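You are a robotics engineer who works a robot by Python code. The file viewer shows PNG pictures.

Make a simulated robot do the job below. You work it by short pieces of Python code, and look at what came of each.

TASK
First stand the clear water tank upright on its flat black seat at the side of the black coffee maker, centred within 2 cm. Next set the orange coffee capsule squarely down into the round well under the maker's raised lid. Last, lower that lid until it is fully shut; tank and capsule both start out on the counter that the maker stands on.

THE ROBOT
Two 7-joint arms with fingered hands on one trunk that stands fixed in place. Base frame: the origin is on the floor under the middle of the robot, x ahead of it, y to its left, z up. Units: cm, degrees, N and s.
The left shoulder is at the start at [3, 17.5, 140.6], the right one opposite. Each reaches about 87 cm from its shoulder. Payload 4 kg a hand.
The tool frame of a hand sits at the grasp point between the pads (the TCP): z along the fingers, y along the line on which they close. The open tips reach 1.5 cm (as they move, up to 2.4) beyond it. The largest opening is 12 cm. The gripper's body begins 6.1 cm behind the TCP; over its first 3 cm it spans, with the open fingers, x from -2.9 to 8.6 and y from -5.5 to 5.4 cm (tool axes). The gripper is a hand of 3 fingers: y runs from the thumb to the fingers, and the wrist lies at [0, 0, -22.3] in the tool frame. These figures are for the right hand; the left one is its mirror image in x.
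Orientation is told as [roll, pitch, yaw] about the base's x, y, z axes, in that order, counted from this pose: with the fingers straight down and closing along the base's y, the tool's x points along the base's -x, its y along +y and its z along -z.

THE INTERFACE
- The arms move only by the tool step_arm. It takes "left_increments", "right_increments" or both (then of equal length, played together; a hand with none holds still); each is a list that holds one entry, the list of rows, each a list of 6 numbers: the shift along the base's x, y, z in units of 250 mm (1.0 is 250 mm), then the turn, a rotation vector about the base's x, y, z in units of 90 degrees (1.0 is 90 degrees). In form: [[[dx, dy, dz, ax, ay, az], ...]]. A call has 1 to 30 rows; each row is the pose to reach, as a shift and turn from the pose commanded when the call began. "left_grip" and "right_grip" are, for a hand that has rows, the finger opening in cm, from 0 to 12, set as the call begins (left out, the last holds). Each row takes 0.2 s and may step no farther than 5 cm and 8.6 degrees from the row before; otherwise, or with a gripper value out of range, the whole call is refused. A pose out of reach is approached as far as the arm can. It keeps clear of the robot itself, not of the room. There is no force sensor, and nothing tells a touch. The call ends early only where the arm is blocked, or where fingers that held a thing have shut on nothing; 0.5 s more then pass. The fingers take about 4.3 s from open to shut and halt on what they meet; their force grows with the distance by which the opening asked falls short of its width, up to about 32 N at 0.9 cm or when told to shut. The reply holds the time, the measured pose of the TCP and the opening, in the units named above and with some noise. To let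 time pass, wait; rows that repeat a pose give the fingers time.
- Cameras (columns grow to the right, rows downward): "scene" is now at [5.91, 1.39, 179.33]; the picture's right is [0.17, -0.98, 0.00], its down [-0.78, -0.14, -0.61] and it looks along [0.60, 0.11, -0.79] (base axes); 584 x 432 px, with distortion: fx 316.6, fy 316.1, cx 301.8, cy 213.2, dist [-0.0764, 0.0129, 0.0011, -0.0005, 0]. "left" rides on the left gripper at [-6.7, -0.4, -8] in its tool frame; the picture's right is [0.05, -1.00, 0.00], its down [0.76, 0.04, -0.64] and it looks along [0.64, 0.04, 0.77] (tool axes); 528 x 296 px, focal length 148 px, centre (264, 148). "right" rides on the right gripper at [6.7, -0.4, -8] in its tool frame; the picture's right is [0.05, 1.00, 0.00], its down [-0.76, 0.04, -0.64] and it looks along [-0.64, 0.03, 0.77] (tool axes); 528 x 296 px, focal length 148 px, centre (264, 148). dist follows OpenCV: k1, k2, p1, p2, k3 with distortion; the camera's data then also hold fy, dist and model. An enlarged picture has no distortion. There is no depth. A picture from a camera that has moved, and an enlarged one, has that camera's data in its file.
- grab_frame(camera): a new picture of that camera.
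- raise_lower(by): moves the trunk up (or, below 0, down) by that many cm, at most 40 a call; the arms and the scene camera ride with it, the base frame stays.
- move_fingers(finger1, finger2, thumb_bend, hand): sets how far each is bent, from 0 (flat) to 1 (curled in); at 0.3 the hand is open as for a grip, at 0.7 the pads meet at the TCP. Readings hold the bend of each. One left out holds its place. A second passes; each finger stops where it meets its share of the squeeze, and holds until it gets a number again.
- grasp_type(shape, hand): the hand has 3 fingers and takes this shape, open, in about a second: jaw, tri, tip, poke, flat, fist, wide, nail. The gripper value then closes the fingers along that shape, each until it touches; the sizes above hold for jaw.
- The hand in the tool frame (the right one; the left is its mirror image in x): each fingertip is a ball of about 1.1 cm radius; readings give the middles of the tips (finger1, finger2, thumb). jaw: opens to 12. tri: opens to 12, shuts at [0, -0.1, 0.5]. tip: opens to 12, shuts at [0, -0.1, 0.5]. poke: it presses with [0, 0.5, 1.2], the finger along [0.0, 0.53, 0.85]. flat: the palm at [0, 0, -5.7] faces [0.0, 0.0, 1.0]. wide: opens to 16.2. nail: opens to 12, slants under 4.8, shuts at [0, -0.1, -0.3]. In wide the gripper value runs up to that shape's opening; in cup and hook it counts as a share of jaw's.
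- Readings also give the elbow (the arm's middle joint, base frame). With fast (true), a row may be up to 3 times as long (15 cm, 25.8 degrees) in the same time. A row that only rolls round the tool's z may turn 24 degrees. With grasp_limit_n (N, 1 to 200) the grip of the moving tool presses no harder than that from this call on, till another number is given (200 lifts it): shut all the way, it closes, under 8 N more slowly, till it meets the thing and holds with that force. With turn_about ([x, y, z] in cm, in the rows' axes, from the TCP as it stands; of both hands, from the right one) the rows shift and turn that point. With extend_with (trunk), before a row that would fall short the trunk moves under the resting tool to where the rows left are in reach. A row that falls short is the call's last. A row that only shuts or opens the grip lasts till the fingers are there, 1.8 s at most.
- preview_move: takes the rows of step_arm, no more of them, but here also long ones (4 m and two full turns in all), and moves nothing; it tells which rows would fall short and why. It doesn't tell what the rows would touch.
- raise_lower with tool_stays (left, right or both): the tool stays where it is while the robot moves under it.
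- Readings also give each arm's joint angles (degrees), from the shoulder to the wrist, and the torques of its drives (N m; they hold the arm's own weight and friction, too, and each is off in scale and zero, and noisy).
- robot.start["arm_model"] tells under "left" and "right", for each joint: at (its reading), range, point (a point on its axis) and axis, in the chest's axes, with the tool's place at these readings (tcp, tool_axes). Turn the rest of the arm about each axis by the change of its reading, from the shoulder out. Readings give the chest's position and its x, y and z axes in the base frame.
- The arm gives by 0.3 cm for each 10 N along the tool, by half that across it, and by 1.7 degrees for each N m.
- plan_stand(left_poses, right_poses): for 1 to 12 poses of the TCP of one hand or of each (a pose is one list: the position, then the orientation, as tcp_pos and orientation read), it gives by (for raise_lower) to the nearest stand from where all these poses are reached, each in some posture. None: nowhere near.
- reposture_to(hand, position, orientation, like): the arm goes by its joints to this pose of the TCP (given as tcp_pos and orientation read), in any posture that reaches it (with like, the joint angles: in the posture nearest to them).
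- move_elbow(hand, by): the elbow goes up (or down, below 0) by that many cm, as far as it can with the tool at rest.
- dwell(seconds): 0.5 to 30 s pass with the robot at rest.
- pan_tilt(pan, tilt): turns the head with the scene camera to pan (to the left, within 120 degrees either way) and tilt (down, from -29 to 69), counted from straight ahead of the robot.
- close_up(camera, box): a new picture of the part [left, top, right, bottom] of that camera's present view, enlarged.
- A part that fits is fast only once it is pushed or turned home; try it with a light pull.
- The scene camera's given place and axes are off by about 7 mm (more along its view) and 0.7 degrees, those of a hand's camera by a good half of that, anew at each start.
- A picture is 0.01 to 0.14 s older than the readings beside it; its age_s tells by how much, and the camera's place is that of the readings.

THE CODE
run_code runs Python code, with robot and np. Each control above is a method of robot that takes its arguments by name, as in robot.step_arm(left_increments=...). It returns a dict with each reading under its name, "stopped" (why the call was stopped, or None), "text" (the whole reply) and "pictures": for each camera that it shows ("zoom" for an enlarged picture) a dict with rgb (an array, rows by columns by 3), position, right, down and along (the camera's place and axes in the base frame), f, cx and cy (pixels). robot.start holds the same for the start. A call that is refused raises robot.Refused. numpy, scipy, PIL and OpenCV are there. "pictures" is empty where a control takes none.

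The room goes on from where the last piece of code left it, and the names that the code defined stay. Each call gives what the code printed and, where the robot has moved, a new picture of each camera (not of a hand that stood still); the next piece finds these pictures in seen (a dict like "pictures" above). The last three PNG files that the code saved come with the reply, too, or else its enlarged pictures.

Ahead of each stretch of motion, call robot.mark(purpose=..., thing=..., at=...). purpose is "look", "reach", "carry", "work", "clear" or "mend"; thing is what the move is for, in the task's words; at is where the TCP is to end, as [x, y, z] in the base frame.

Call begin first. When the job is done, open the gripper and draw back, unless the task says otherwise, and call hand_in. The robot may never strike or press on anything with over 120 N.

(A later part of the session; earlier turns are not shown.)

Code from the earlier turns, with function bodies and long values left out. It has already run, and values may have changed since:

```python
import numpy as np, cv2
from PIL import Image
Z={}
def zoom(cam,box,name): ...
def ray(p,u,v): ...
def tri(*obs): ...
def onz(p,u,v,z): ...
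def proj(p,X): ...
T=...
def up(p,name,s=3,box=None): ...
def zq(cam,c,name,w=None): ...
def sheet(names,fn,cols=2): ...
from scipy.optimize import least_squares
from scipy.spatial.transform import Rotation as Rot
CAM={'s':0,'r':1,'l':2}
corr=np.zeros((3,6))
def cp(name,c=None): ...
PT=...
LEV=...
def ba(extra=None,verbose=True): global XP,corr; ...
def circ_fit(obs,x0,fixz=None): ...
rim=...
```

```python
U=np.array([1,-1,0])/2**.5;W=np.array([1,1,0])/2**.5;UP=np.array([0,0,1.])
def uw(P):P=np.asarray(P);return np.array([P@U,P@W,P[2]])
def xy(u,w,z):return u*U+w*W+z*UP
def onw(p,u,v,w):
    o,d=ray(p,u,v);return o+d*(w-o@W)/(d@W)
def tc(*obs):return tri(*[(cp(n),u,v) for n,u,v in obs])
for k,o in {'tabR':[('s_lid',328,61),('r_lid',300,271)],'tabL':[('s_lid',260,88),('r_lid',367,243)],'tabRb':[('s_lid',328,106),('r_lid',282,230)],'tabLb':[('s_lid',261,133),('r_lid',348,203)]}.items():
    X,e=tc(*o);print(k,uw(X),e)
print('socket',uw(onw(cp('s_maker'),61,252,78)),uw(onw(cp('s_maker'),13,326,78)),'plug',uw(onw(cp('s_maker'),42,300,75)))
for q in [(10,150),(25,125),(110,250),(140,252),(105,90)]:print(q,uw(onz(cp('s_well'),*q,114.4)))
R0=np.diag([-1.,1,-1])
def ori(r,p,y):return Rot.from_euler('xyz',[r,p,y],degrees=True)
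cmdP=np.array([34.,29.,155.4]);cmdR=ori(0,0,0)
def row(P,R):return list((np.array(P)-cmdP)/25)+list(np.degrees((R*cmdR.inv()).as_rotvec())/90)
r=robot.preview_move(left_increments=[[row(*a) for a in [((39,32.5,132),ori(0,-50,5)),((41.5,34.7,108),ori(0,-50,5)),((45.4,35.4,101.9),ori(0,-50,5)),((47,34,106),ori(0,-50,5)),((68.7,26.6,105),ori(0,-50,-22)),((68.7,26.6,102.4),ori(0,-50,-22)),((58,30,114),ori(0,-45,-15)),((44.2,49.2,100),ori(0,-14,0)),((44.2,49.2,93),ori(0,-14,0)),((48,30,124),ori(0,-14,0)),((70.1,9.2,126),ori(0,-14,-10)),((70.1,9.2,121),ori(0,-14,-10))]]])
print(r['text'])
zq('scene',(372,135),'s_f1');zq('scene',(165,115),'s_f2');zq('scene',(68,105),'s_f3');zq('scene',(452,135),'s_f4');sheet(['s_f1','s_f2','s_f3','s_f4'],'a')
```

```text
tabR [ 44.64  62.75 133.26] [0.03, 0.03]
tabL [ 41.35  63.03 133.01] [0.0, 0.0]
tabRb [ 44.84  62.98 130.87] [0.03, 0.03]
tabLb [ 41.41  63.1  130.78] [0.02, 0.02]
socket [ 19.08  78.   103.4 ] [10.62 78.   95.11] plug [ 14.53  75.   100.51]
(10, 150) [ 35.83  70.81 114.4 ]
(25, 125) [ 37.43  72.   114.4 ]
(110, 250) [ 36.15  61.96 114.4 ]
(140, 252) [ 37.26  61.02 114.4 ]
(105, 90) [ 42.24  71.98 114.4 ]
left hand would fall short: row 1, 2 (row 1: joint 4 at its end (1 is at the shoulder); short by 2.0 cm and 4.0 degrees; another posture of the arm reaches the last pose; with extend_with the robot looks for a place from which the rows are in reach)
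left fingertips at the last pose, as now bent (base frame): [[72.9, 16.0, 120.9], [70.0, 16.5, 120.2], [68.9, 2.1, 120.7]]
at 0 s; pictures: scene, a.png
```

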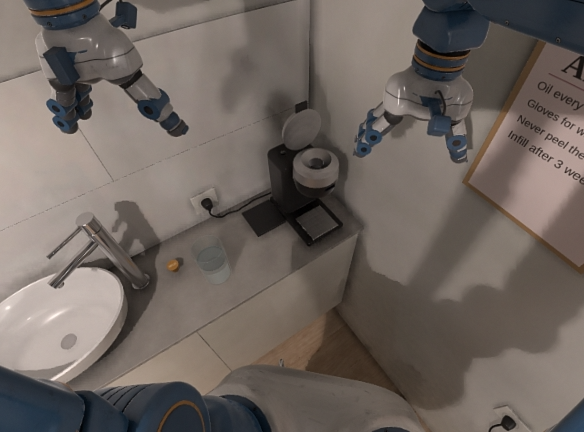

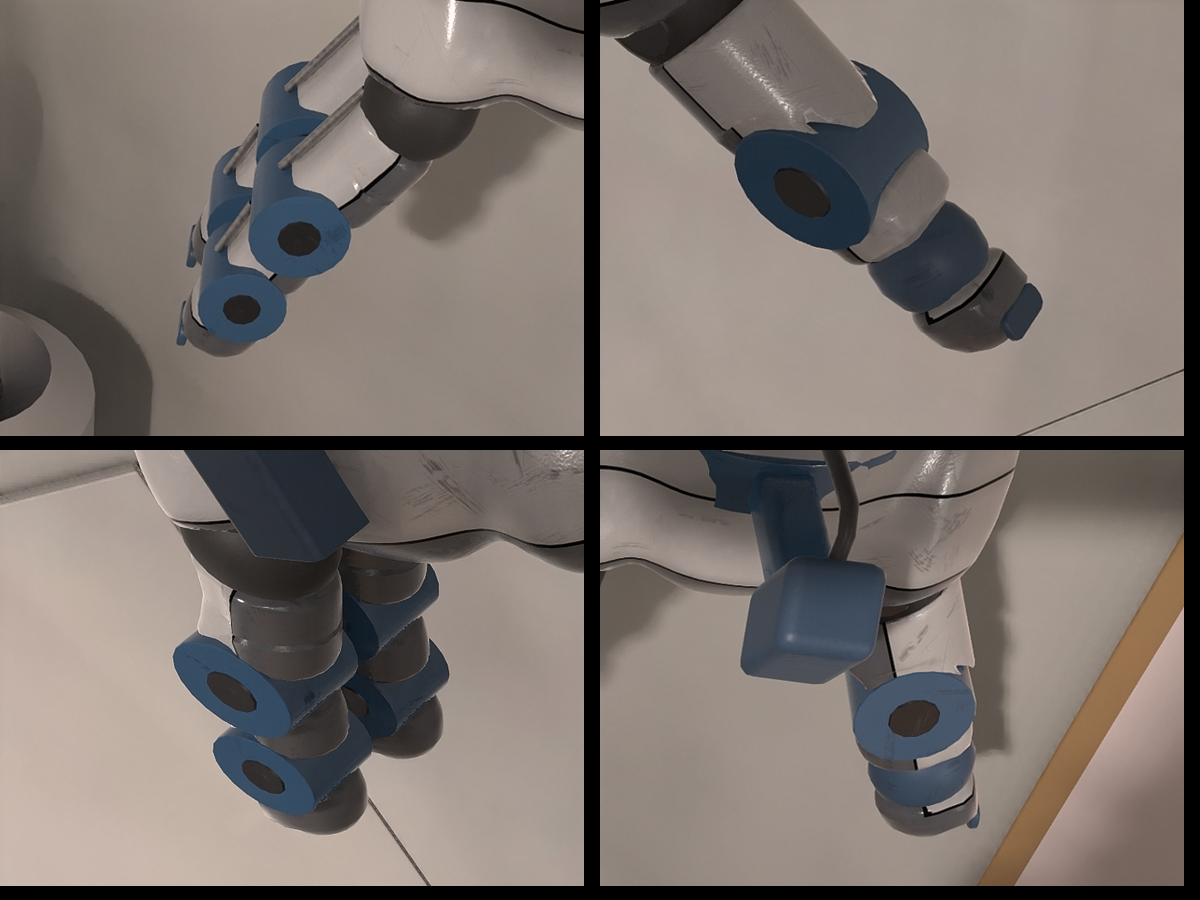

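```python
from scipy.interpolate import PchipInterpolator, CubicSpline
def path(wps,v=3.0,wv=6.0,ease=0.25,minn=2,spline=PchipInterpolator):
    Q=np.array([np.zeros(6)]+[row(*a) for a in wps])*[25,25,25,90,90,90]
    cost=lambda D:np.maximum(np.linalg.norm(D[:,:3],axis=1)/v,np.linalg.norm(D[:,3:],axis=1)/wv)
    t=np.r_[0,np.cumsum(cost(np.diff(Q,axis=0))+1e-6)]
    D=spline(t,Q)(np.linspace(0,t[-1],600));s=np.r_[0,np.cumsum(cost(np.diff(D,axis=0))+1e-9)]
    n=max(minn,int(np.ceil(s[-1]/(1-ease))))
    a=(np.arange(n)+.5)/n;sp=np.minimum(1,np.minimum(a,1-a)/max(ease,1e-3));f=np.cumsum(sp)/sp.sum()
    return np.array([np.interp(f*s[-1],s,D[:,i]) for i in range(6)]).T/[25,25,25,90,90,90]
def show(r):
    for k in ['stopped','clock','left_tcp_pos','left_orientation','left_width','left_bend','left_fingertips','left_joint angles','left_joint torques','left_elbow','chest position']:
        print(k,r.get(k))
def play(rows,**kw):
    global cmdP,cmdR,last
    rows=np.array(rows);assert len(rows)<=30,len(rows)
    r=robot.step_arm(left_increments=[rows.tolist()],**kw);last=r
    cmdP=cmdP+rows[-1,:3]*25;cmdR=Rot.from_rotvec(np.radians(rows[-1,3:]*90))*cmdR
    if r['stopped']:
        print(r['text']);cmdP=np.array(r['left_tcp_pos'],float);cmdR=ori(*r['left_orientation'])
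    show(r);return r
def prev(rows):print(len(rows),robot.preview_move(left_increments=[np.array(rows).tolist()])['text'])
wA=[((45,30,146),ori(0,-25,2)),((51,32.5,131),ori(0,-48,6))]
prev([row(*a) for a in wA+[((46,34.6,116),ori(0,-50,10)),((43.5,35,108),ori(0,-50,10)),((45.4,35.4,101.9),ori(0,-50,10))]])
prev(path(wA))
```

```text
5 every row is in reach
left fingertips at the last pose, as now bent (base frame): [[45.5, 42.7, 102.7], [43.6, 42.3, 100.4], [46.9, 28.4, 101.7]]
14 every row is in reach
left fingertips at the last pose, as now bent (base frame): [[51.6, 39.8, 131.8], [49.6, 39.5, 129.6], [52.0, 25.4, 130.8]]
at 0 s; pictures: scene
```

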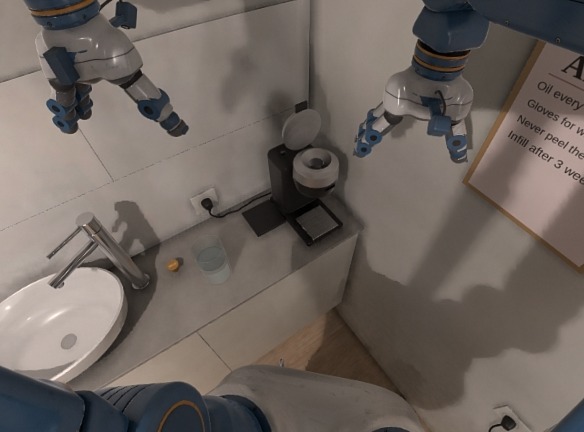

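```python
robot.mark(purpose="reach",thing="clear water tank",at=[45.4,35.4,101.9])
r=play(path(wA))
def grab(cam,name,s=2.5,save=True):
    p=robot.grab_frame(camera=cam)['pictures'][cam];Z[name]=p
    if save: up(p,name,s)
    return p
grab('left','l1')
```

```text
stopped None
clock 4.5
left_tcp_pos [50.91, 32.59, 130.95]
left_orientation [-0.1, -47.8, 5.8]
left_width 11.99
left_bend [0.3, 0.3, 0.3]
left_fingertips [[-1.54, 7.02, 0.48], [1.49, 7.15, 0.6], [0.07, -7.2, 0.29]]
left_joint angles [-21.6, 18.3, -45.8, 128.0, -30.2, -16.8, 103.9]
left_joint torques [-2.64, -9.31, 0.83, -4.73, -0.03, -1.02, 0.03]
left_elbow [15.36, 26.16, 170.18]
chest position [0.08, 0.09, 140.52]
at 4 s; pictures: scene, left, l1.png
```

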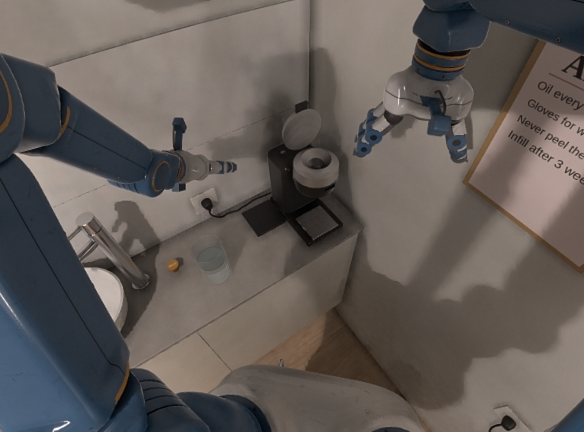

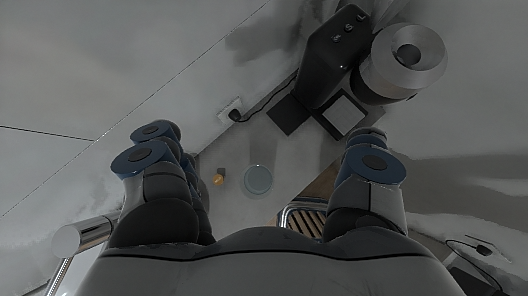

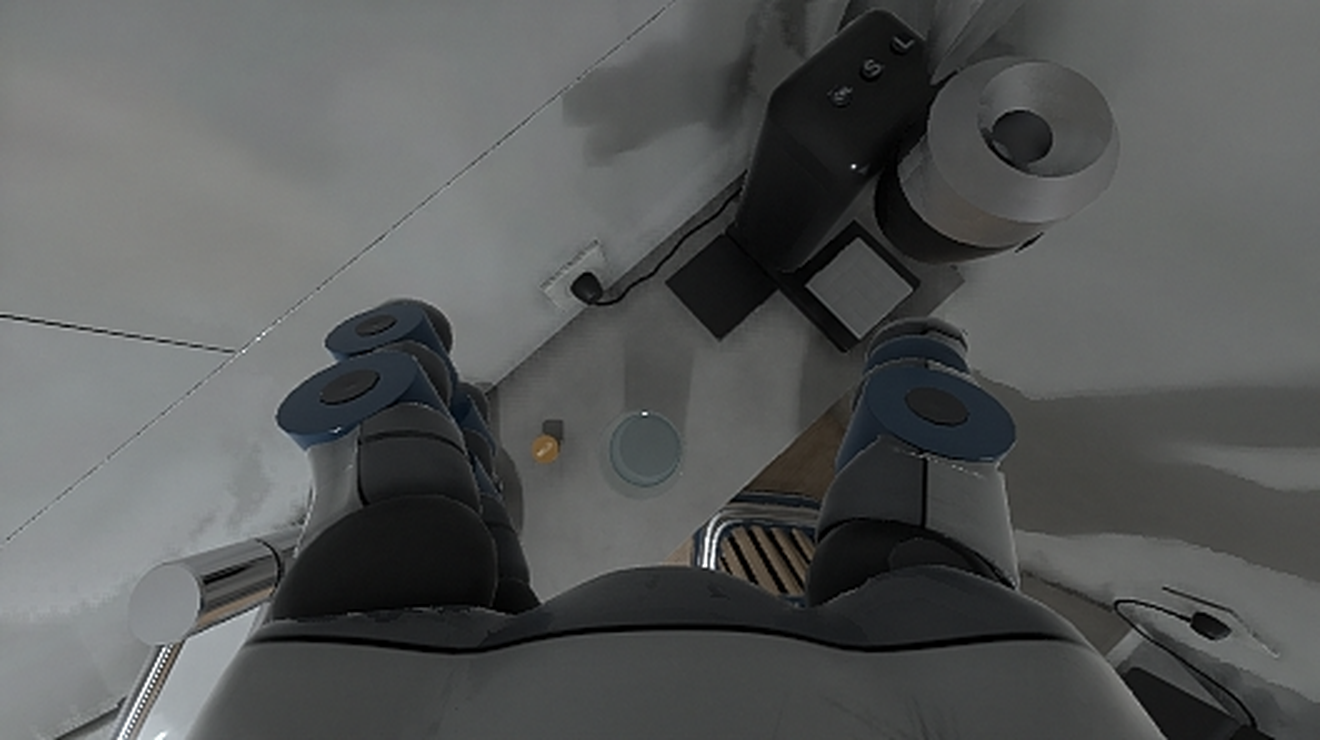

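```python
zq('left',(292,113),'l1_seat');zq('left',(340,113),'l1_tray',w=100);zq('left',(243,181),'l1_tank');zq('left',(410,52),'l1_well',w=120);zq('left',(350,28),'l1_btn');zq('left',(72,240),'l1_tap')
sheet(['l1_seat','l1_tray','l1_tank','l1_well','l1_btn','l1_tap'],'a')
zq('left',(395,25),'l1_hinge');up(Z['l1_hinge'],'b',2)
```

```text
at 4 s; pictures: a.png, b.png
```

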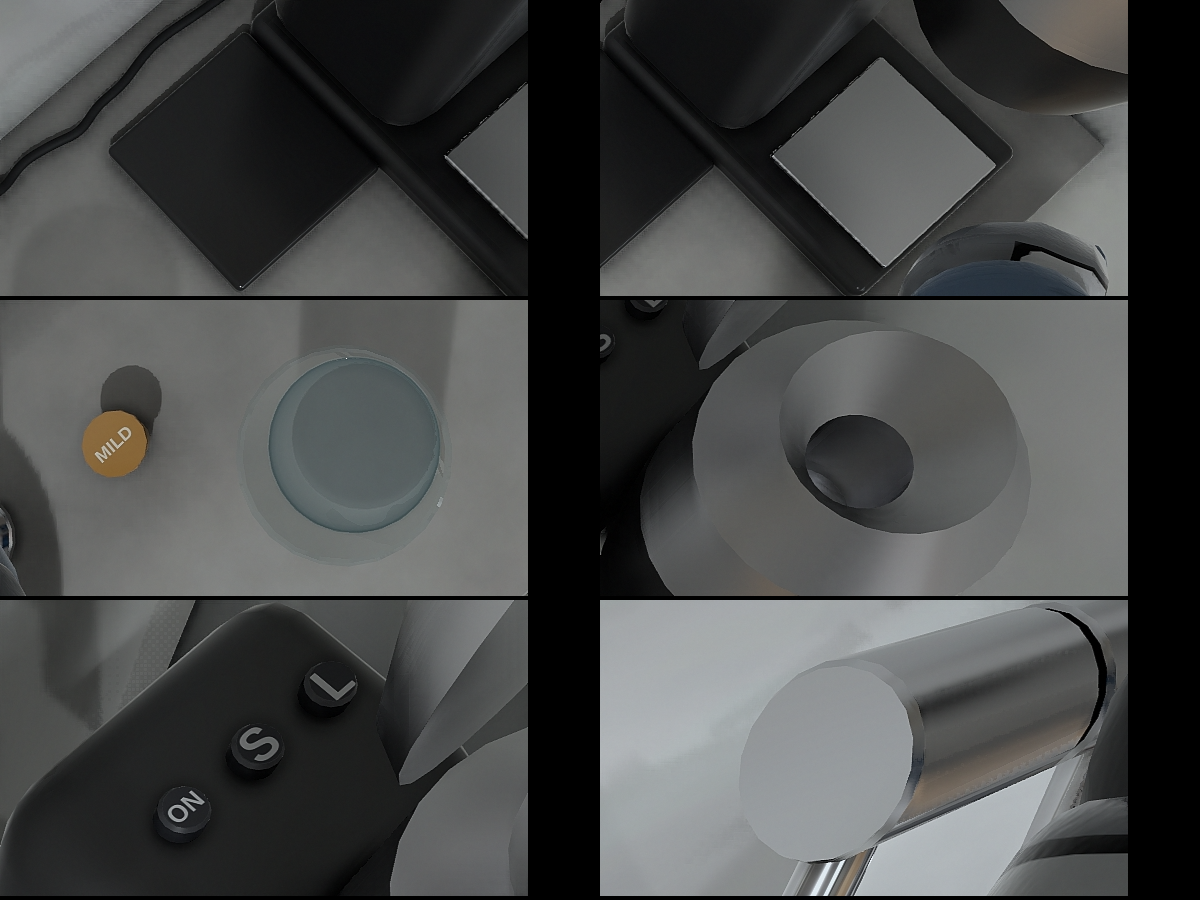

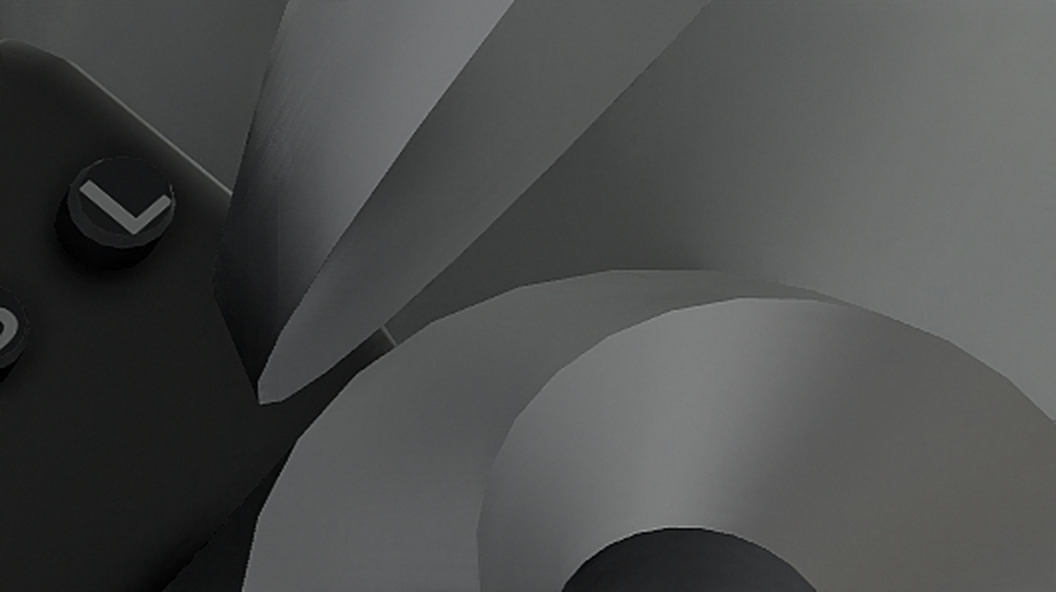

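```python
PT['seat_frontleft'].append(('l1_seat',241,288));PT['seat_backleft'].append(('l1_seat',110,151));PT['seat_backright'].append(('l1_seat',245,32))
PT['tray_fl'].append(('l1_tray',282,267));PT['tray_bl'].append(('l1_tray',172,157));PT['tray_br'].append(('l1_tray',281,57));PT['tray_fr'].append(('l1_tray',396,165))
PT['ON'].append(('l1_btn',186,207));PT['cap'].append(('l1_tank',114.5,143.5));PT['taptop'].append(('l1_tap',226,164))
PT['wellin']=[('s_well',300,207),('r_well',257,151),('l1_well',259,163)]
ba()
rim['l1_tank']=[(241,160),(345,47),(452,160),(345,266)]
print('rim',circ_fit(rim,[45,35,104,4.5]))
print('water',circ_fit({'l1_tank':[(269,145),(355,57),(440,145),(355,232)],'s_tank':[(280,205),(305,150),(375,121),(425,136),(444,180),(410,240),(345,265),(297,248)],'r_tank':[(165,205),(200,135),(295,82),(330,120),(290,200),(205,246)]},[45,35,99,4.5]))
print('bot',circ_fit({'s_tank':[(340,328),(385,343),(430,334),(465,303),(478,262)],'r_tank':[(85,180),(95,135),(130,90),(175,63)]},[45,35,90,4.5]))
HT={'s_well':[(210,186),(300,122),(393,186),(300,246)],'r_well':[(187,182),(265,112),(343,155),(255,224)],'l1_well':[(179,117),(282,30),(418,145),(310,234)]}
HW={'s_well':[(163,212),(300,306),(438,212),(300,116)],'r_well':[(144,160),(268,61),(374,130),(250,230)],'l1_well':[(93,145),(430,178),(245,20)]}
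WL={'s_well':[(257,208),(300,176),(343,207),(300,238)],'r_well':[(220,155),(257,124),(294,146),(255,179)],'l1_well':[(206,158),(255,115),(314,166),(264,209)]}
for k,o in dict(top=HT,wide=HW,well=WL).items():print(k,circ_fit(o,[70,9,119,4]))
```

```text
[[ 0.07  0.2   0.23 -0.14 -0.17 -0.23]
 [-0.    0.01  0.09  0.09 -0.63  0.2 ]
 [-0.04  0.02 -0.38  0.04  0.03  0.21]] 8.409379684744039
seat_frontleft [61.32 26.24 89.82] [0.28 0.25 0.56] [[1.1, 0.2], [0.7, 0.4], [0.2, 0.1]]
seat_backleft [69.51 34.56 89.83] [0.33 0.27 0.56] [[-0.5, 0.4], [-0.6, -0.7], [-0.3, -0.5]]
seat_backright [77.54 26.61 89.82] [0.38 0.25 0.56] [[0.2, -0.3], [0.1, -0.2], [0.0, -0.1]]
seat_frontright [69.17 18.4  89.82] [0.34 0.26 0.56] [[-0.1, -1.5], [-0.1, -0.4]]
tray_fl [62.06  7.67 91.55] [0.28 0.27 0.51] [[-0.9, 0.8], [1.3, 0.1], [1.0, -0.3]]
tray_bl [69.28 14.88 91.56] [0.31 0.25 0.51] [[-0.2, 0.5], [0.3, -0.7], [0.2, -0.6]]
tray_br [76.63  7.66 91.57] [0.36 0.27 0.51] [[-1.3, -0.6], [-1.2, 0.4], [-0.3, 0.4]]
tray_fr [69.32  0.3  91.57] [0.32 0.3  0.51] [[0.8, -0.9], [-0.7, -0.2], [-0.6, 0.1]]
ON [ 76.6   19.97 114.67] [0.32 0.22 0.33] [[0.5, -0.6], [0.1, 0.2], [-0.0, 0.2]]
cap [44.54 49.41 91.63] [0.24 0.33 0.59] [[-0.9, 1.2], [-0.1, 0.4], [0.1, -0.5], [-0.1, 0.7]]
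wellin [ 70.51   8.99 117.6 ] [0.25 0.21 0.29] [[-0.2, 0.4], [-0.0, 0.4], [0.0, 0.1]]
taptop [ 38.33  58.27 122.21] [0.2  0.32 0.29] [[0.9, 0.4], [0.1, 0.2], [-0.1, -0.2]]
drain [16.64 69.05 91.11] [0.34 0.48 0.65] [[0.0, 0.0], [-0.0, 0.0]]
poster [ 54.34 -24.11 133.27] [0.69 0.59 0.84] [[0.2, -0.2], [0.1, -0.1]]
sock_tl [ 25.35 -56.58  75.21] [0.4  0.97 1.08] [[0.9, 0.9], [-0.5, -0.9]]
sock_bl [ 25.18 -56.28  67.16] [0.42 0.99 1.2 ] [[-1.1, 1.1], [0.4, -0.2]]
sock_tr [ 19.17 -62.24  75.19] [0.43 1.04 1.09] [[-0.1, -1.5], [0.3, 1.2]]
rim (array([ 45.89,  35.4 , 103.8 ,   4.51]), np.float64(0.076))
water (array([45.93, 35.41, 98.24,  4.13]), np.float64(0.102))
bot (array([45.9 , 35.35, 89.63,  4.37]), np.float64(0.089))
top (array([ 70.56,   9.01, 119.16,   4.24]), np.float64(0.052))
wide (array([ 70.56,   8.99, 117.61,   6.42]), np.float64(0.042))
well (array([ 70.55,   8.99, 117.62,   2.07]), np.float64(0.039))
at 4 s; pictures: none, as the robot has not moved
```

```python
robot.mark(purpose="reach",thing="clear water tank",at=[45.5,35.3,101.2])
r=play(path([((46.5,34.7,116),ori(0,-50,9)),((45,35.2,108),ori(0,-50,10)),((45.5,35.3,101.2),ori(0,-50,10))],v=2.6,ease=0.3))
grab('left','l2')
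```

```text
stopped None
clock 8.2
left_tcp_pos [45.66, 35.36, 101.16]
left_orientation [-0.1, -49.8, 9.9]
left_width 11.99
left_bend [0.3, 0.3, 0.3]
left_fingertips [[-1.54, 7.02, 0.48], [1.49, 7.15, 0.6], [0.07, -7.2, 0.29]]
left_joint angles [9.8, 71.3, -33.7, 118.5, -16.8, -66.2, 101.1]
left_joint torques [-3.97, -19.47, -1.79, -0.01, 0.22, -0.89, 0.0]
left_elbow [34.77, 27.3, 145.57]
chest position [0.06, 0.07, 140.61]
at 8 s; pictures: scene, left, l2.png
```

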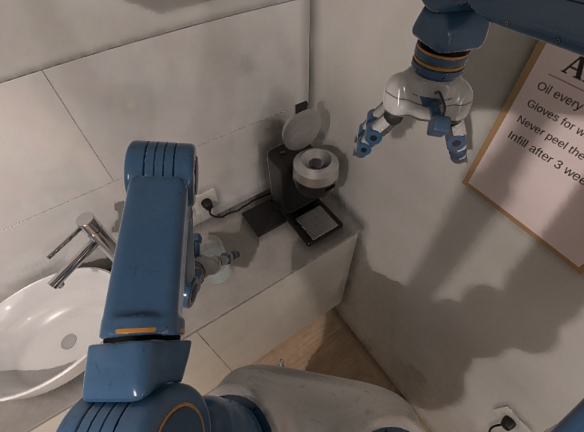

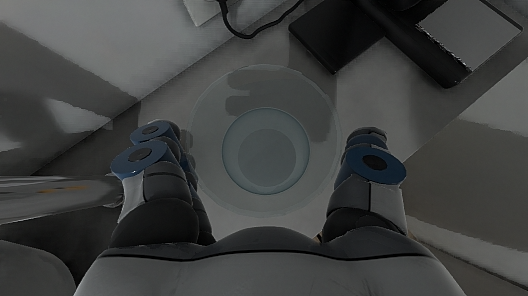

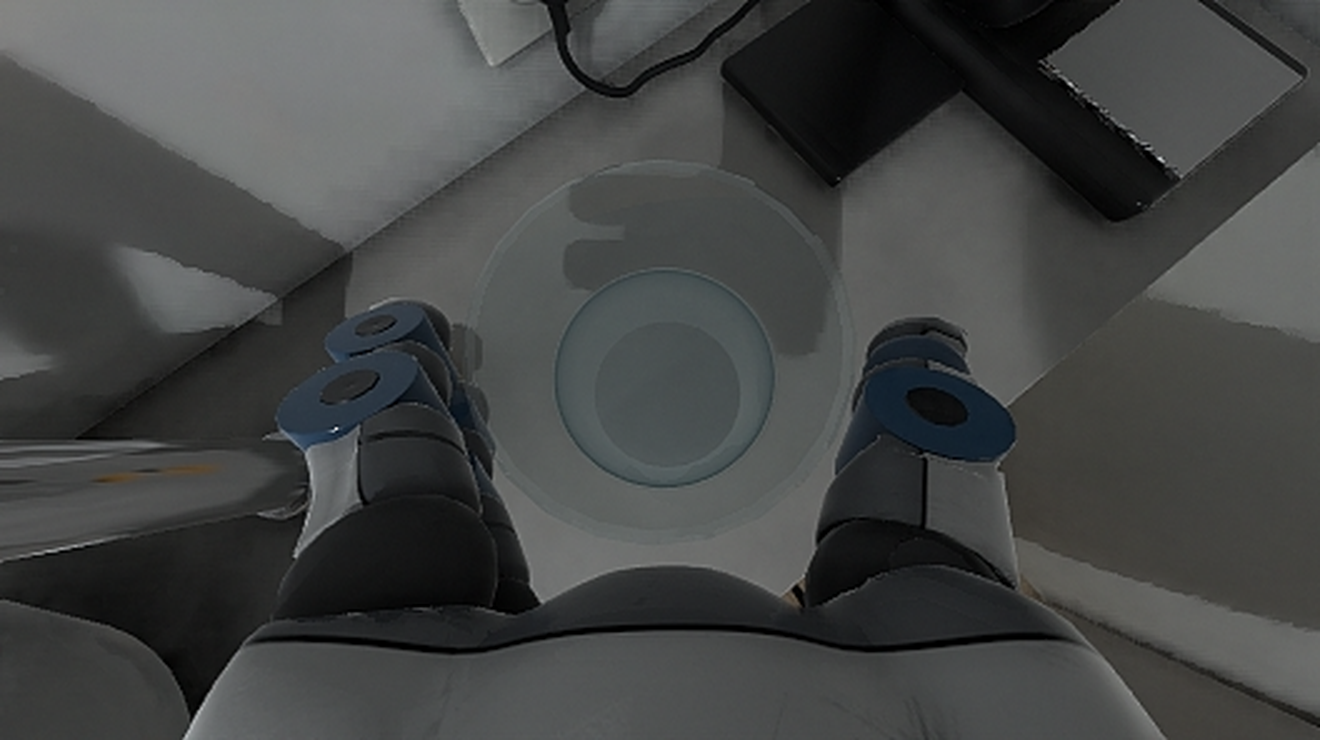

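```python
def sc(n,u,v,s=2.5):return (n,(u+.5)/s-.5,(v+.5)/s-.5)
def scl(pts,s=2.5):return [((u+.5)/s-.5,(v+.5)/s-.5) for u,v in pts]
rim['l2']=scl([(468,350),(660,160),(855,350),(660,543),(525,218),(797,218)])
print('rim',circ_fit(rim,[45,35,104,4.5]))
print('rim l2',circ_fit({'l2':rim['l2']},[45,35,104,4.5],fixz=103.2))
print('water l2',circ_fit({'l2':scl([(555,378),(665,268),(775,378),(665,488)])},[45,35,104,4.5],fixz=98))
zq('left',(320,45),'l2_seat');zq('left',(470,45),'l2_tray',w=120);zq('scene',(215,258),'s2_hand');zq('right',(395,60),'r2_hand');sheet(['l2_seat','l2_tray','s2_hand','r2_hand'],'a')
```

```text
rim (array([ 45.92,  35.4 , 103.78,   4.51]), np.float64(0.082))
rim l2 (array([ 46.19,  35.41, 100.35,   4.77]), np.float64(0.044))
water l2 (array([ 46.13,  35.4 , 103.97,   4.25]), np.float64(0.026))
at 8 s; pictures: a.png
```

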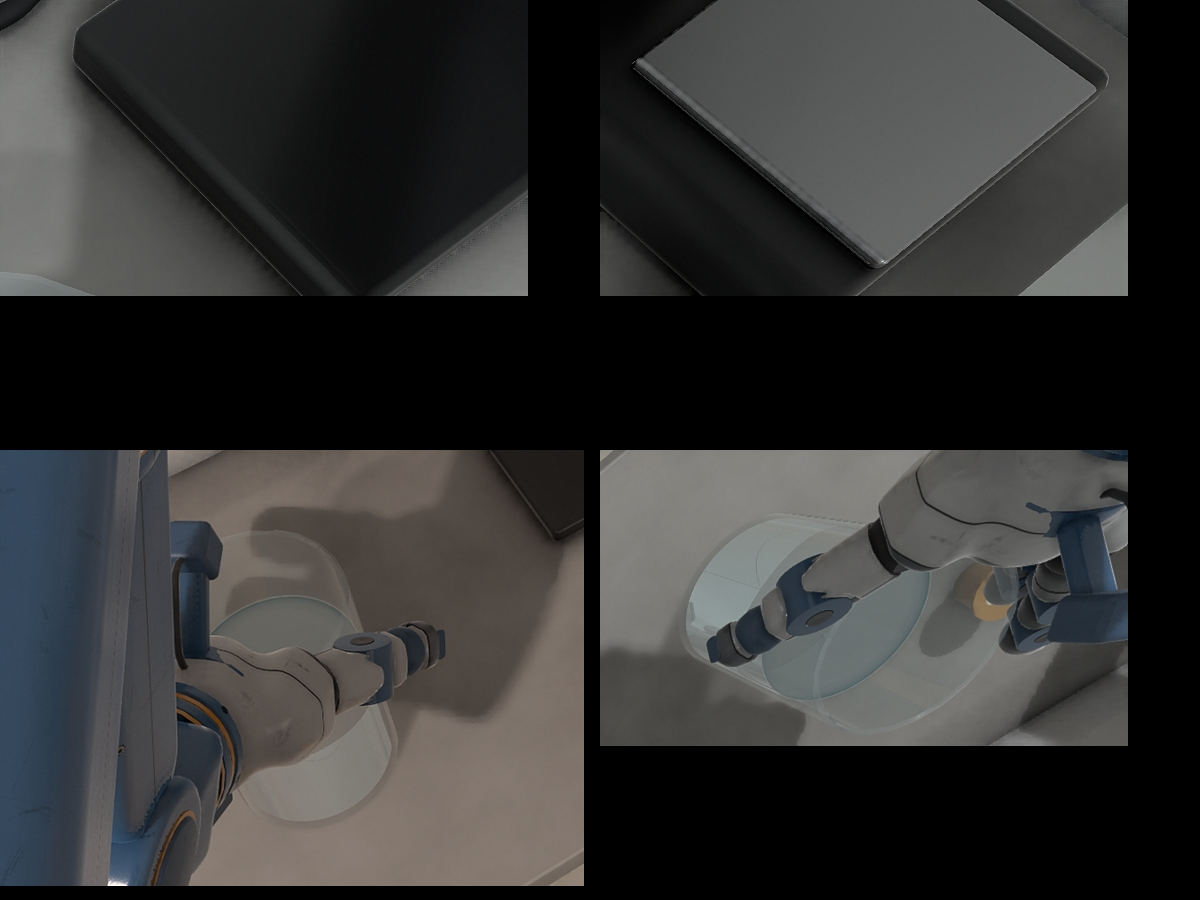

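```python
PT['tray_fl'].append(('l2_tray',285,262));PT['tray_bl'].append(('l2_tray',39,58));PT['tray_fr'].append(('l2_tray',497,90))
PT['seat_frontleft'].append(sc('l2',838,179))
ba(verbose=False)
print({k:XP[k] for k in XP if k[:4] in('seat','tray','cap','well')})
robot.mark(purpose="reach",thing="clear water tank",at=[45.5,35.3,101.2])
r=play([[0]*6],left_grip=0,grasp_limit_n=28)
grab('left','l3')
```

```text
[[ 0.07  0.21  0.58 -0.03 -0.22 -0.2 ]
 [ 0.07  0.01  0.28  0.01 -0.52  0.26]
 [ 0.01 -0.02 -0.38  0.14 -0.04  0.24]] 10.37302156745345
{'seat_frontleft': array([61.37, 26.28, 90.15]), 'seat_backleft': array([69.52, 34.56, 90.17]), 'seat_backright': array([77.51, 26.65, 90.16]), 'seat_frontright': array([69.18, 18.47, 90.16]), 'tray_fl': array([62.1 ,  7.77, 91.85]), 'tray_bl': array([69.37, 15.03, 91.84]), 'tray_br': array([76.6 ,  7.8 , 91.85]), 'tray_fr': array([69.31,  0.48, 91.84]), 'cap': array([44.68, 49.3 , 91.98]), 'wellin': array([ 70.49,   9.08, 117.72])}
stopped None
clock 11.2
left_tcp_pos [45.57, 35.24, 101.12]
left_orientation [-0.1, -49.5, 9.8]
left_width 8.19
left_bend [0.42, 0.42, 0.44]
left_fingertips [[-1.51, 5.3, 0.43], [1.61, 5.16, 0.58], [-0.01, -5.13, 0.31]]
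left_joint angles [9.8, 71.1, -33.7, 118.7, -16.8, -66.1, 101.0]
left_joint torques [-4.19, -20.91, -2.01, -0.44, 0.29, -1.7, 0.01]
left_elbow [34.77, 27.3, 145.57]
chest position [0.11, 0.08, 140.61]
at 11 s; pictures: scene, left, l3.png
```

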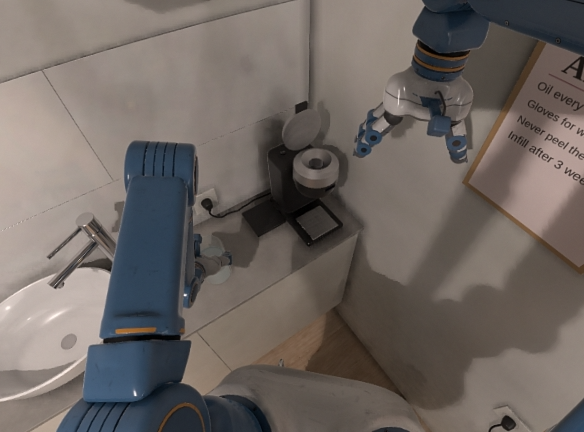

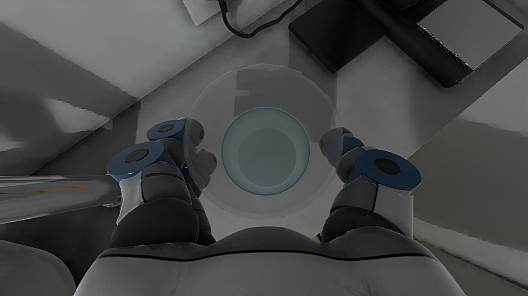

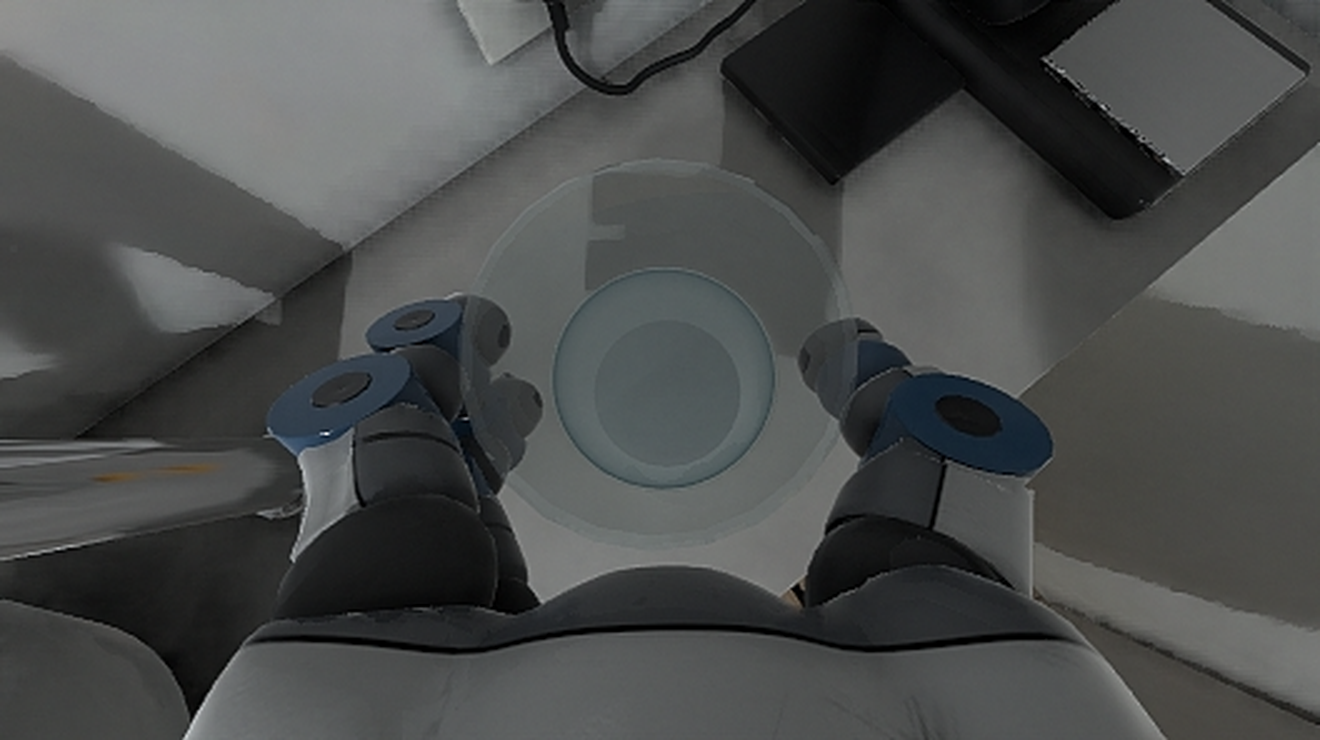

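```python
robot.mark(purpose="carry",thing="clear water tank",at=[69.0,26.65,101.9])
r=play(path([((45.6,35.27,103.3),ori(0,-50,10)),((47.5,34.5,105),ori(0,-50,7))],v=1.2,ease=0.35))
grab('left','l4');zq('scene',(218,255),'s4');zq('right',(395,66),'r4');sheet(['s4','r4'],'a')
```

```text
stopped None
clock 12.9
left_tcp_pos [47.53, 34.58, 105.0]
left_orientation [-0.2, -50.2, 7.1]
left_width 8.17
left_bend [0.42, 0.43, 0.44]
left_fingertips [[-1.51, 5.3, 0.43], [1.61, 5.16, 0.58], [-0.01, -5.13, 0.31]]
left_joint angles [7.0, 64.6, -34.3, 120.9, -20.4, -62.1, 100.7]
left_joint torques [-4.7, -22.08, -1.82, -1.62, 0.47, -2.02, 0.01]
left_elbow [33.73, 26.92, 149.94]
chest position [0.11, 0.09, 140.61]
at 13 s; pictures: scene, left, l4.png, a.png
```

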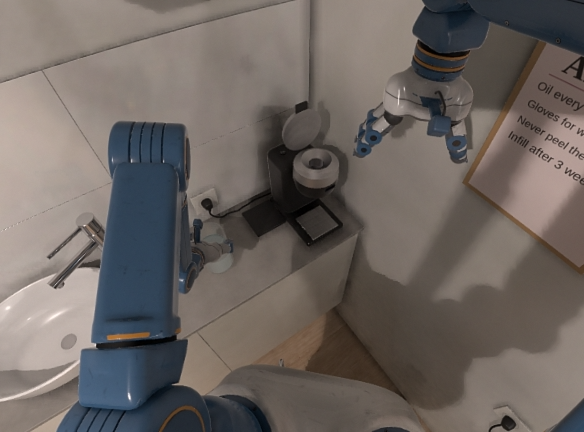

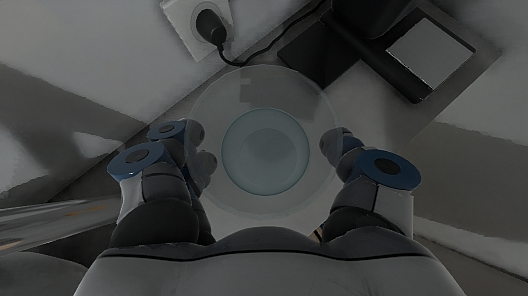

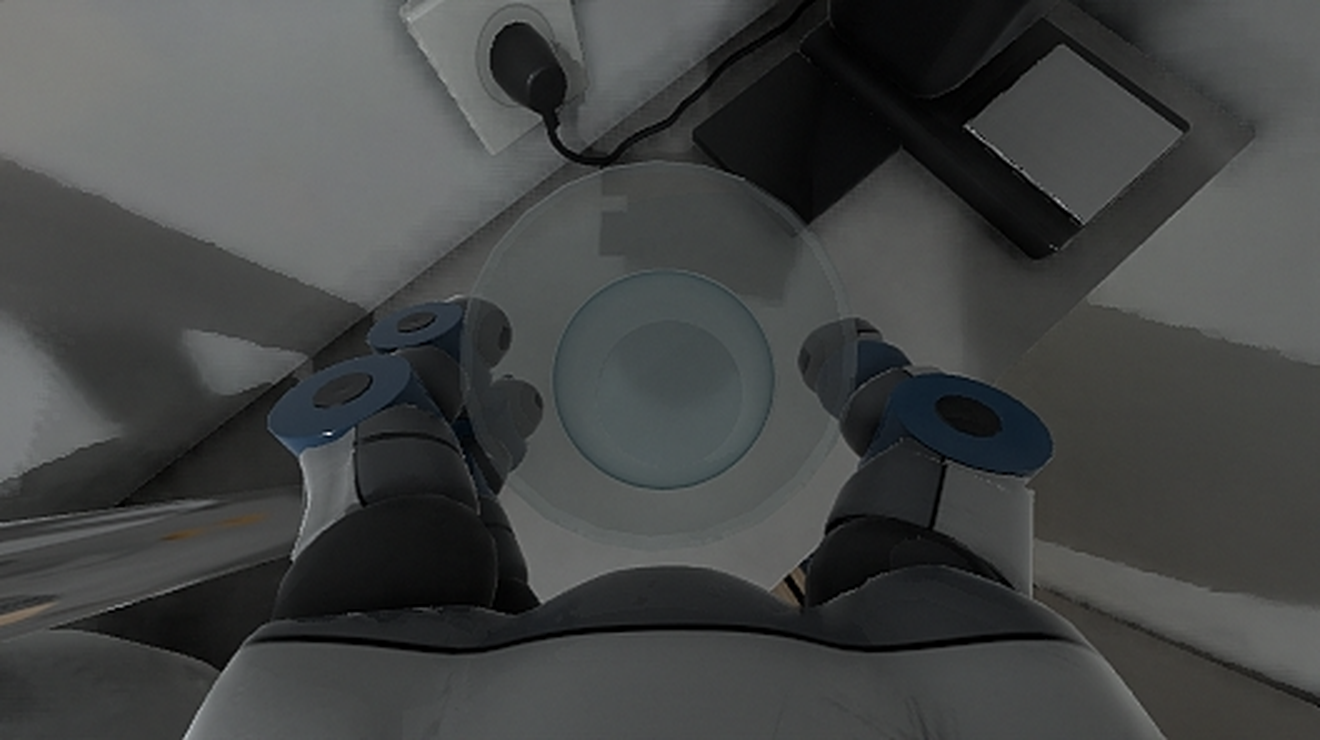

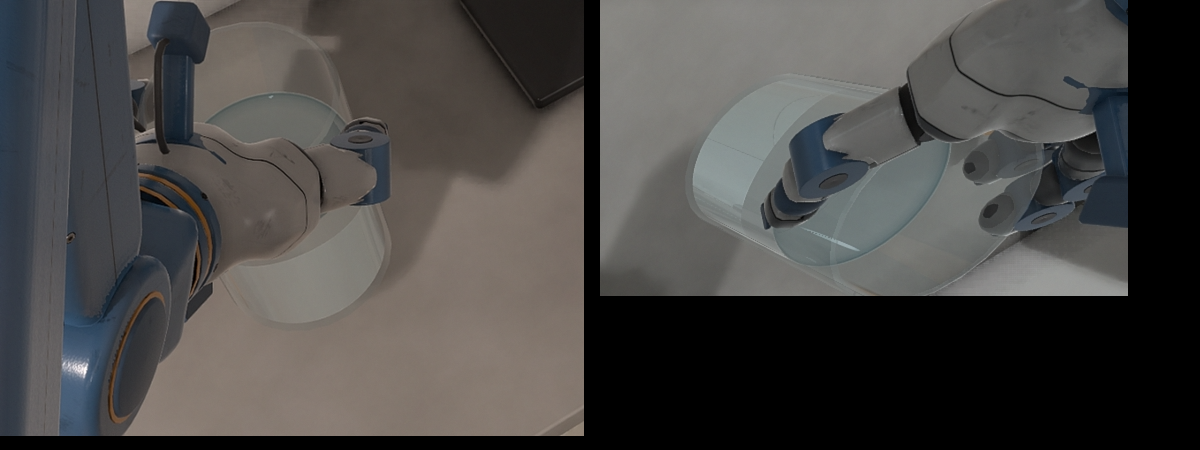

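```python
robot.mark(purpose="carry",thing="clear water tank",at=[68.9,26.75,101.9])
rows=path([((58,30.2,105.3),ori(0,-50,-10)),((66.8,27.4,104.8),ori(0,-50,-21)),((68.9,26.75,103.2),ori(0,-50,-22))],v=2.0,wv=4,ease=0.35)
print(len(rows));r=play(rows)
grab('left','l5');zq('scene',(258,205),'s5');zq('right',(335,115),'r5');sheet(['s5','r5'],'a')
```

```text
18
stopped None
clock 16.7
left_tcp_pos [68.99, 26.73, 103.11]
left_orientation [-0.1, -49.7, -22.0]
left_width 8.16
left_bend [0.42, 0.43, 0.44]
left_fingertips [[-1.51, 5.3, 0.43], [1.47, 5.18, 0.58], [-0.01, -5.13, 0.31]]
left_joint angles [9.8, 77.5, -26.4, 67.4, -66.9, -34.6, 132.4]
left_joint torques [-6.19, -30.77, 0.07, -5.91, 1.03, -1.43, -0.01]
left_elbow [35.43, 25.24, 141.91]
chest position [0.06, 0.08, 140.49]
at 17 s; pictures: scene, left, l5.png, a.png
```

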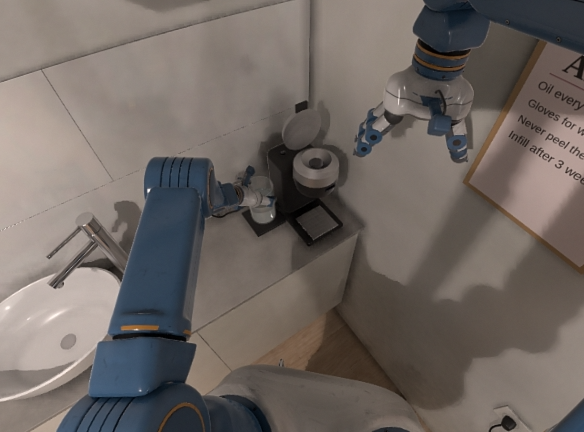

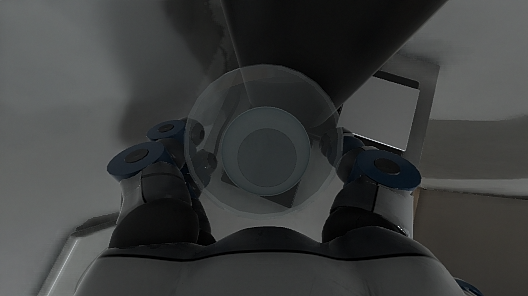

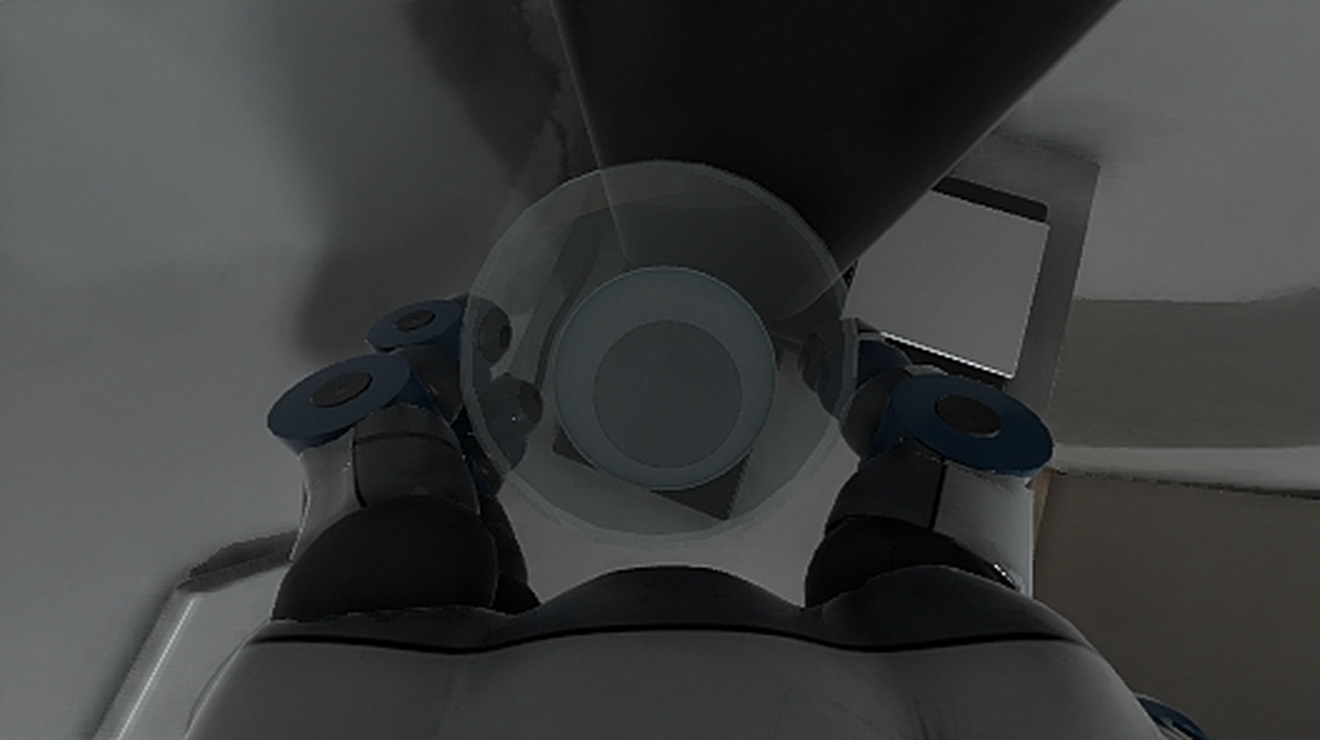

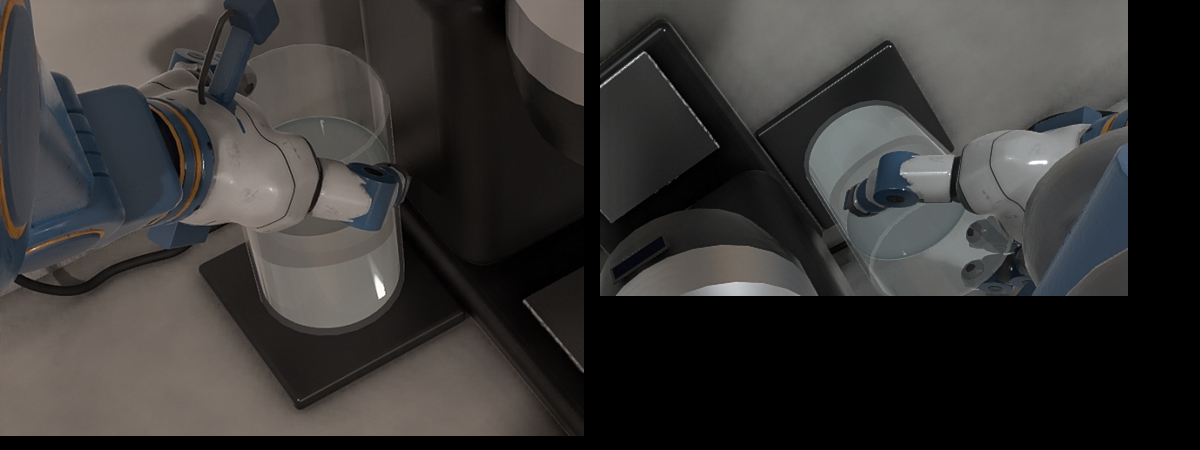

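```python
PT['tray_fl'].append(sc('l5',1014,376));PT['tray_fr'].append(sc('l5',1049,225));PT['seat_frontleft'].append(sc('l5',727,519));PT['seat_backleft'].append(sc('l5',553,451))
ba(verbose=False)
print({k:XP[k] for k in XP if k[:4] in('seat','tray','cap','well')})
seatc=np.mean([XP[k] for k in LEV[0]],axis=0);print('seat',seatc)
print('bottom (left cam)',onz(cp('l5'),*scl([(667,393)])[0],91.8))
print('bot',circ_fit({'s5':[(262,300),(290,326),(330,335),(375,321),(403,286)],'r5':[(205,160),(222,122),(265,101),(305,108)]},[69,26,91,4.4]))
print('bot0',circ_fit({'s_tank':[(340,328),(385,343),(430,334),(465,303),(478,262)],'r_tank':[(85,180),(95,135),(130,90),(175,63)]},[45,35,90,4.5]))
for dz in (0,.5,.6,.8,1):print(dz,proj(cp('s5'),XP['seat_frontleft']-[0,0,dz]),proj(cp('l2_seat'),XP['seat_backleft']-[0,0,dz]))
a=Z['s5']['rgb'];up(np.clip(a*2.,0,255).astype(np.uint8),'a',10,(260,370,340,420))
up(np.clip(Z['l2_seat']['rgb']*3.,0,255).astype(np.uint8),'b',6,(40,0,200,110))
```

```text
[[ 0.08  0.19  0.6  -0.   -0.2  -0.2 ]
 [ 0.04  0.04  0.29 -0.02 -0.52  0.25]
 [ 0.05 -0.07 -0.4   0.15 -0.04  0.22]] 11.16177460707724
{'seat_frontleft': array([61.43, 26.25, 90.2 ]), 'seat_backleft': array([69.56, 34.52, 90.22]), 'seat_backright': array([77.56, 26.62, 90.21]), 'seat_frontright': array([69.23, 18.43, 90.21]), 'tray_fl': array([62.18,  7.72, 91.87]), 'tray_bl': array([69.45, 15.  , 91.87]), 'tray_br': array([76.68,  7.77, 91.87]), 'tray_fr': array([69.39,  0.45, 91.86]), 'cap': array([44.74, 49.26, 92.01]), 'wellin': array([ 70.54,   9.05, 117.75])}
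seat [69.45 26.46 90.21]
bottom (left cam) [69.69 26.43 91.8 ]
bot (array([69.28, 26.18, 91.74,  4.24]), np.float64(0.073))
bot0 (array([46.1 , 35.3 , 89.96,  4.34]), np.float64(0.09))
0 [[298.73 401.89]] [[76.82 32.6 ]]
0.5 [[299.7  406.82]] [[74.74 49.35]]
0.6 [[299.9 407.8]] [[74.33 52.63]]
0.8 [[300.29 409.76]] [[73.52 59.11]]
1 [[300.67 411.71]] [[72.73 65.49]]
at 17 s; pictures: a.png, b.png
```

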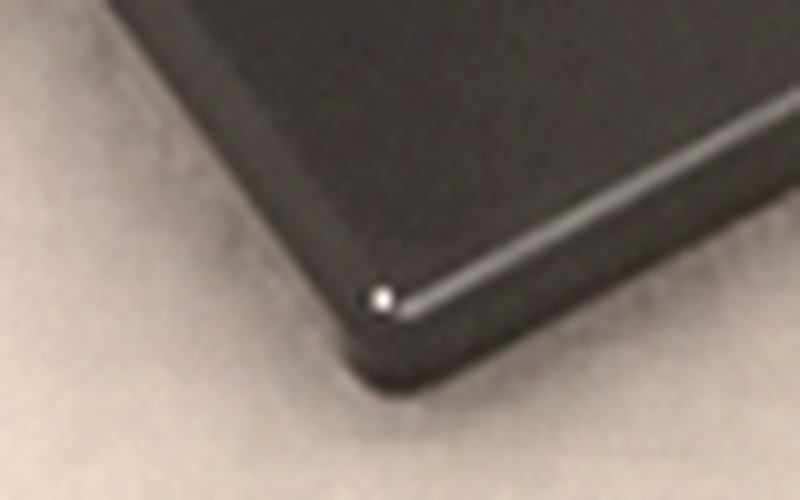

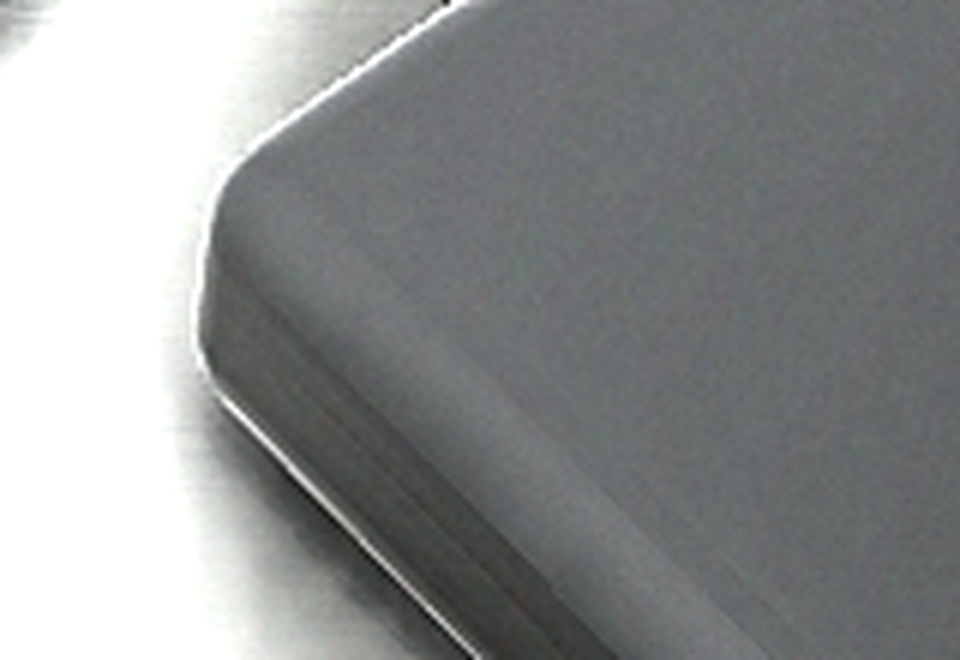

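```python
robot.mark(purpose="carry",thing="clear water tank",at=[68.85,26.8,102.05])
r=play(path([((68.85,26.8,102.05),ori(0,-50,-22))],v=0.5,ease=0.4))
```

```text
stopped None
clock 17.8
left_tcp_pos [68.9, 26.73, 102.24]
left_orientation [-0.2, -50.0, -21.7]
left_width 8.16
left_bend [0.42, 0.43, 0.44]
left_fingertips [[-1.63, 5.27, 0.53], [1.47, 5.18, 0.58], [-0.01, -5.13, 0.31]]
left_joint angles [10.0, 79.3, -27.5, 65.7, -66.2, -35.4, 133.0]
left_joint torques [-4.5, -25.11, -0.93, -3.85, 0.18, -0.39, -0.03]
left_elbow [35.44, 25.55, 140.89]
chest position [0.03, -0.09, 140.56]
at 18 s; pictures: scene, left
```

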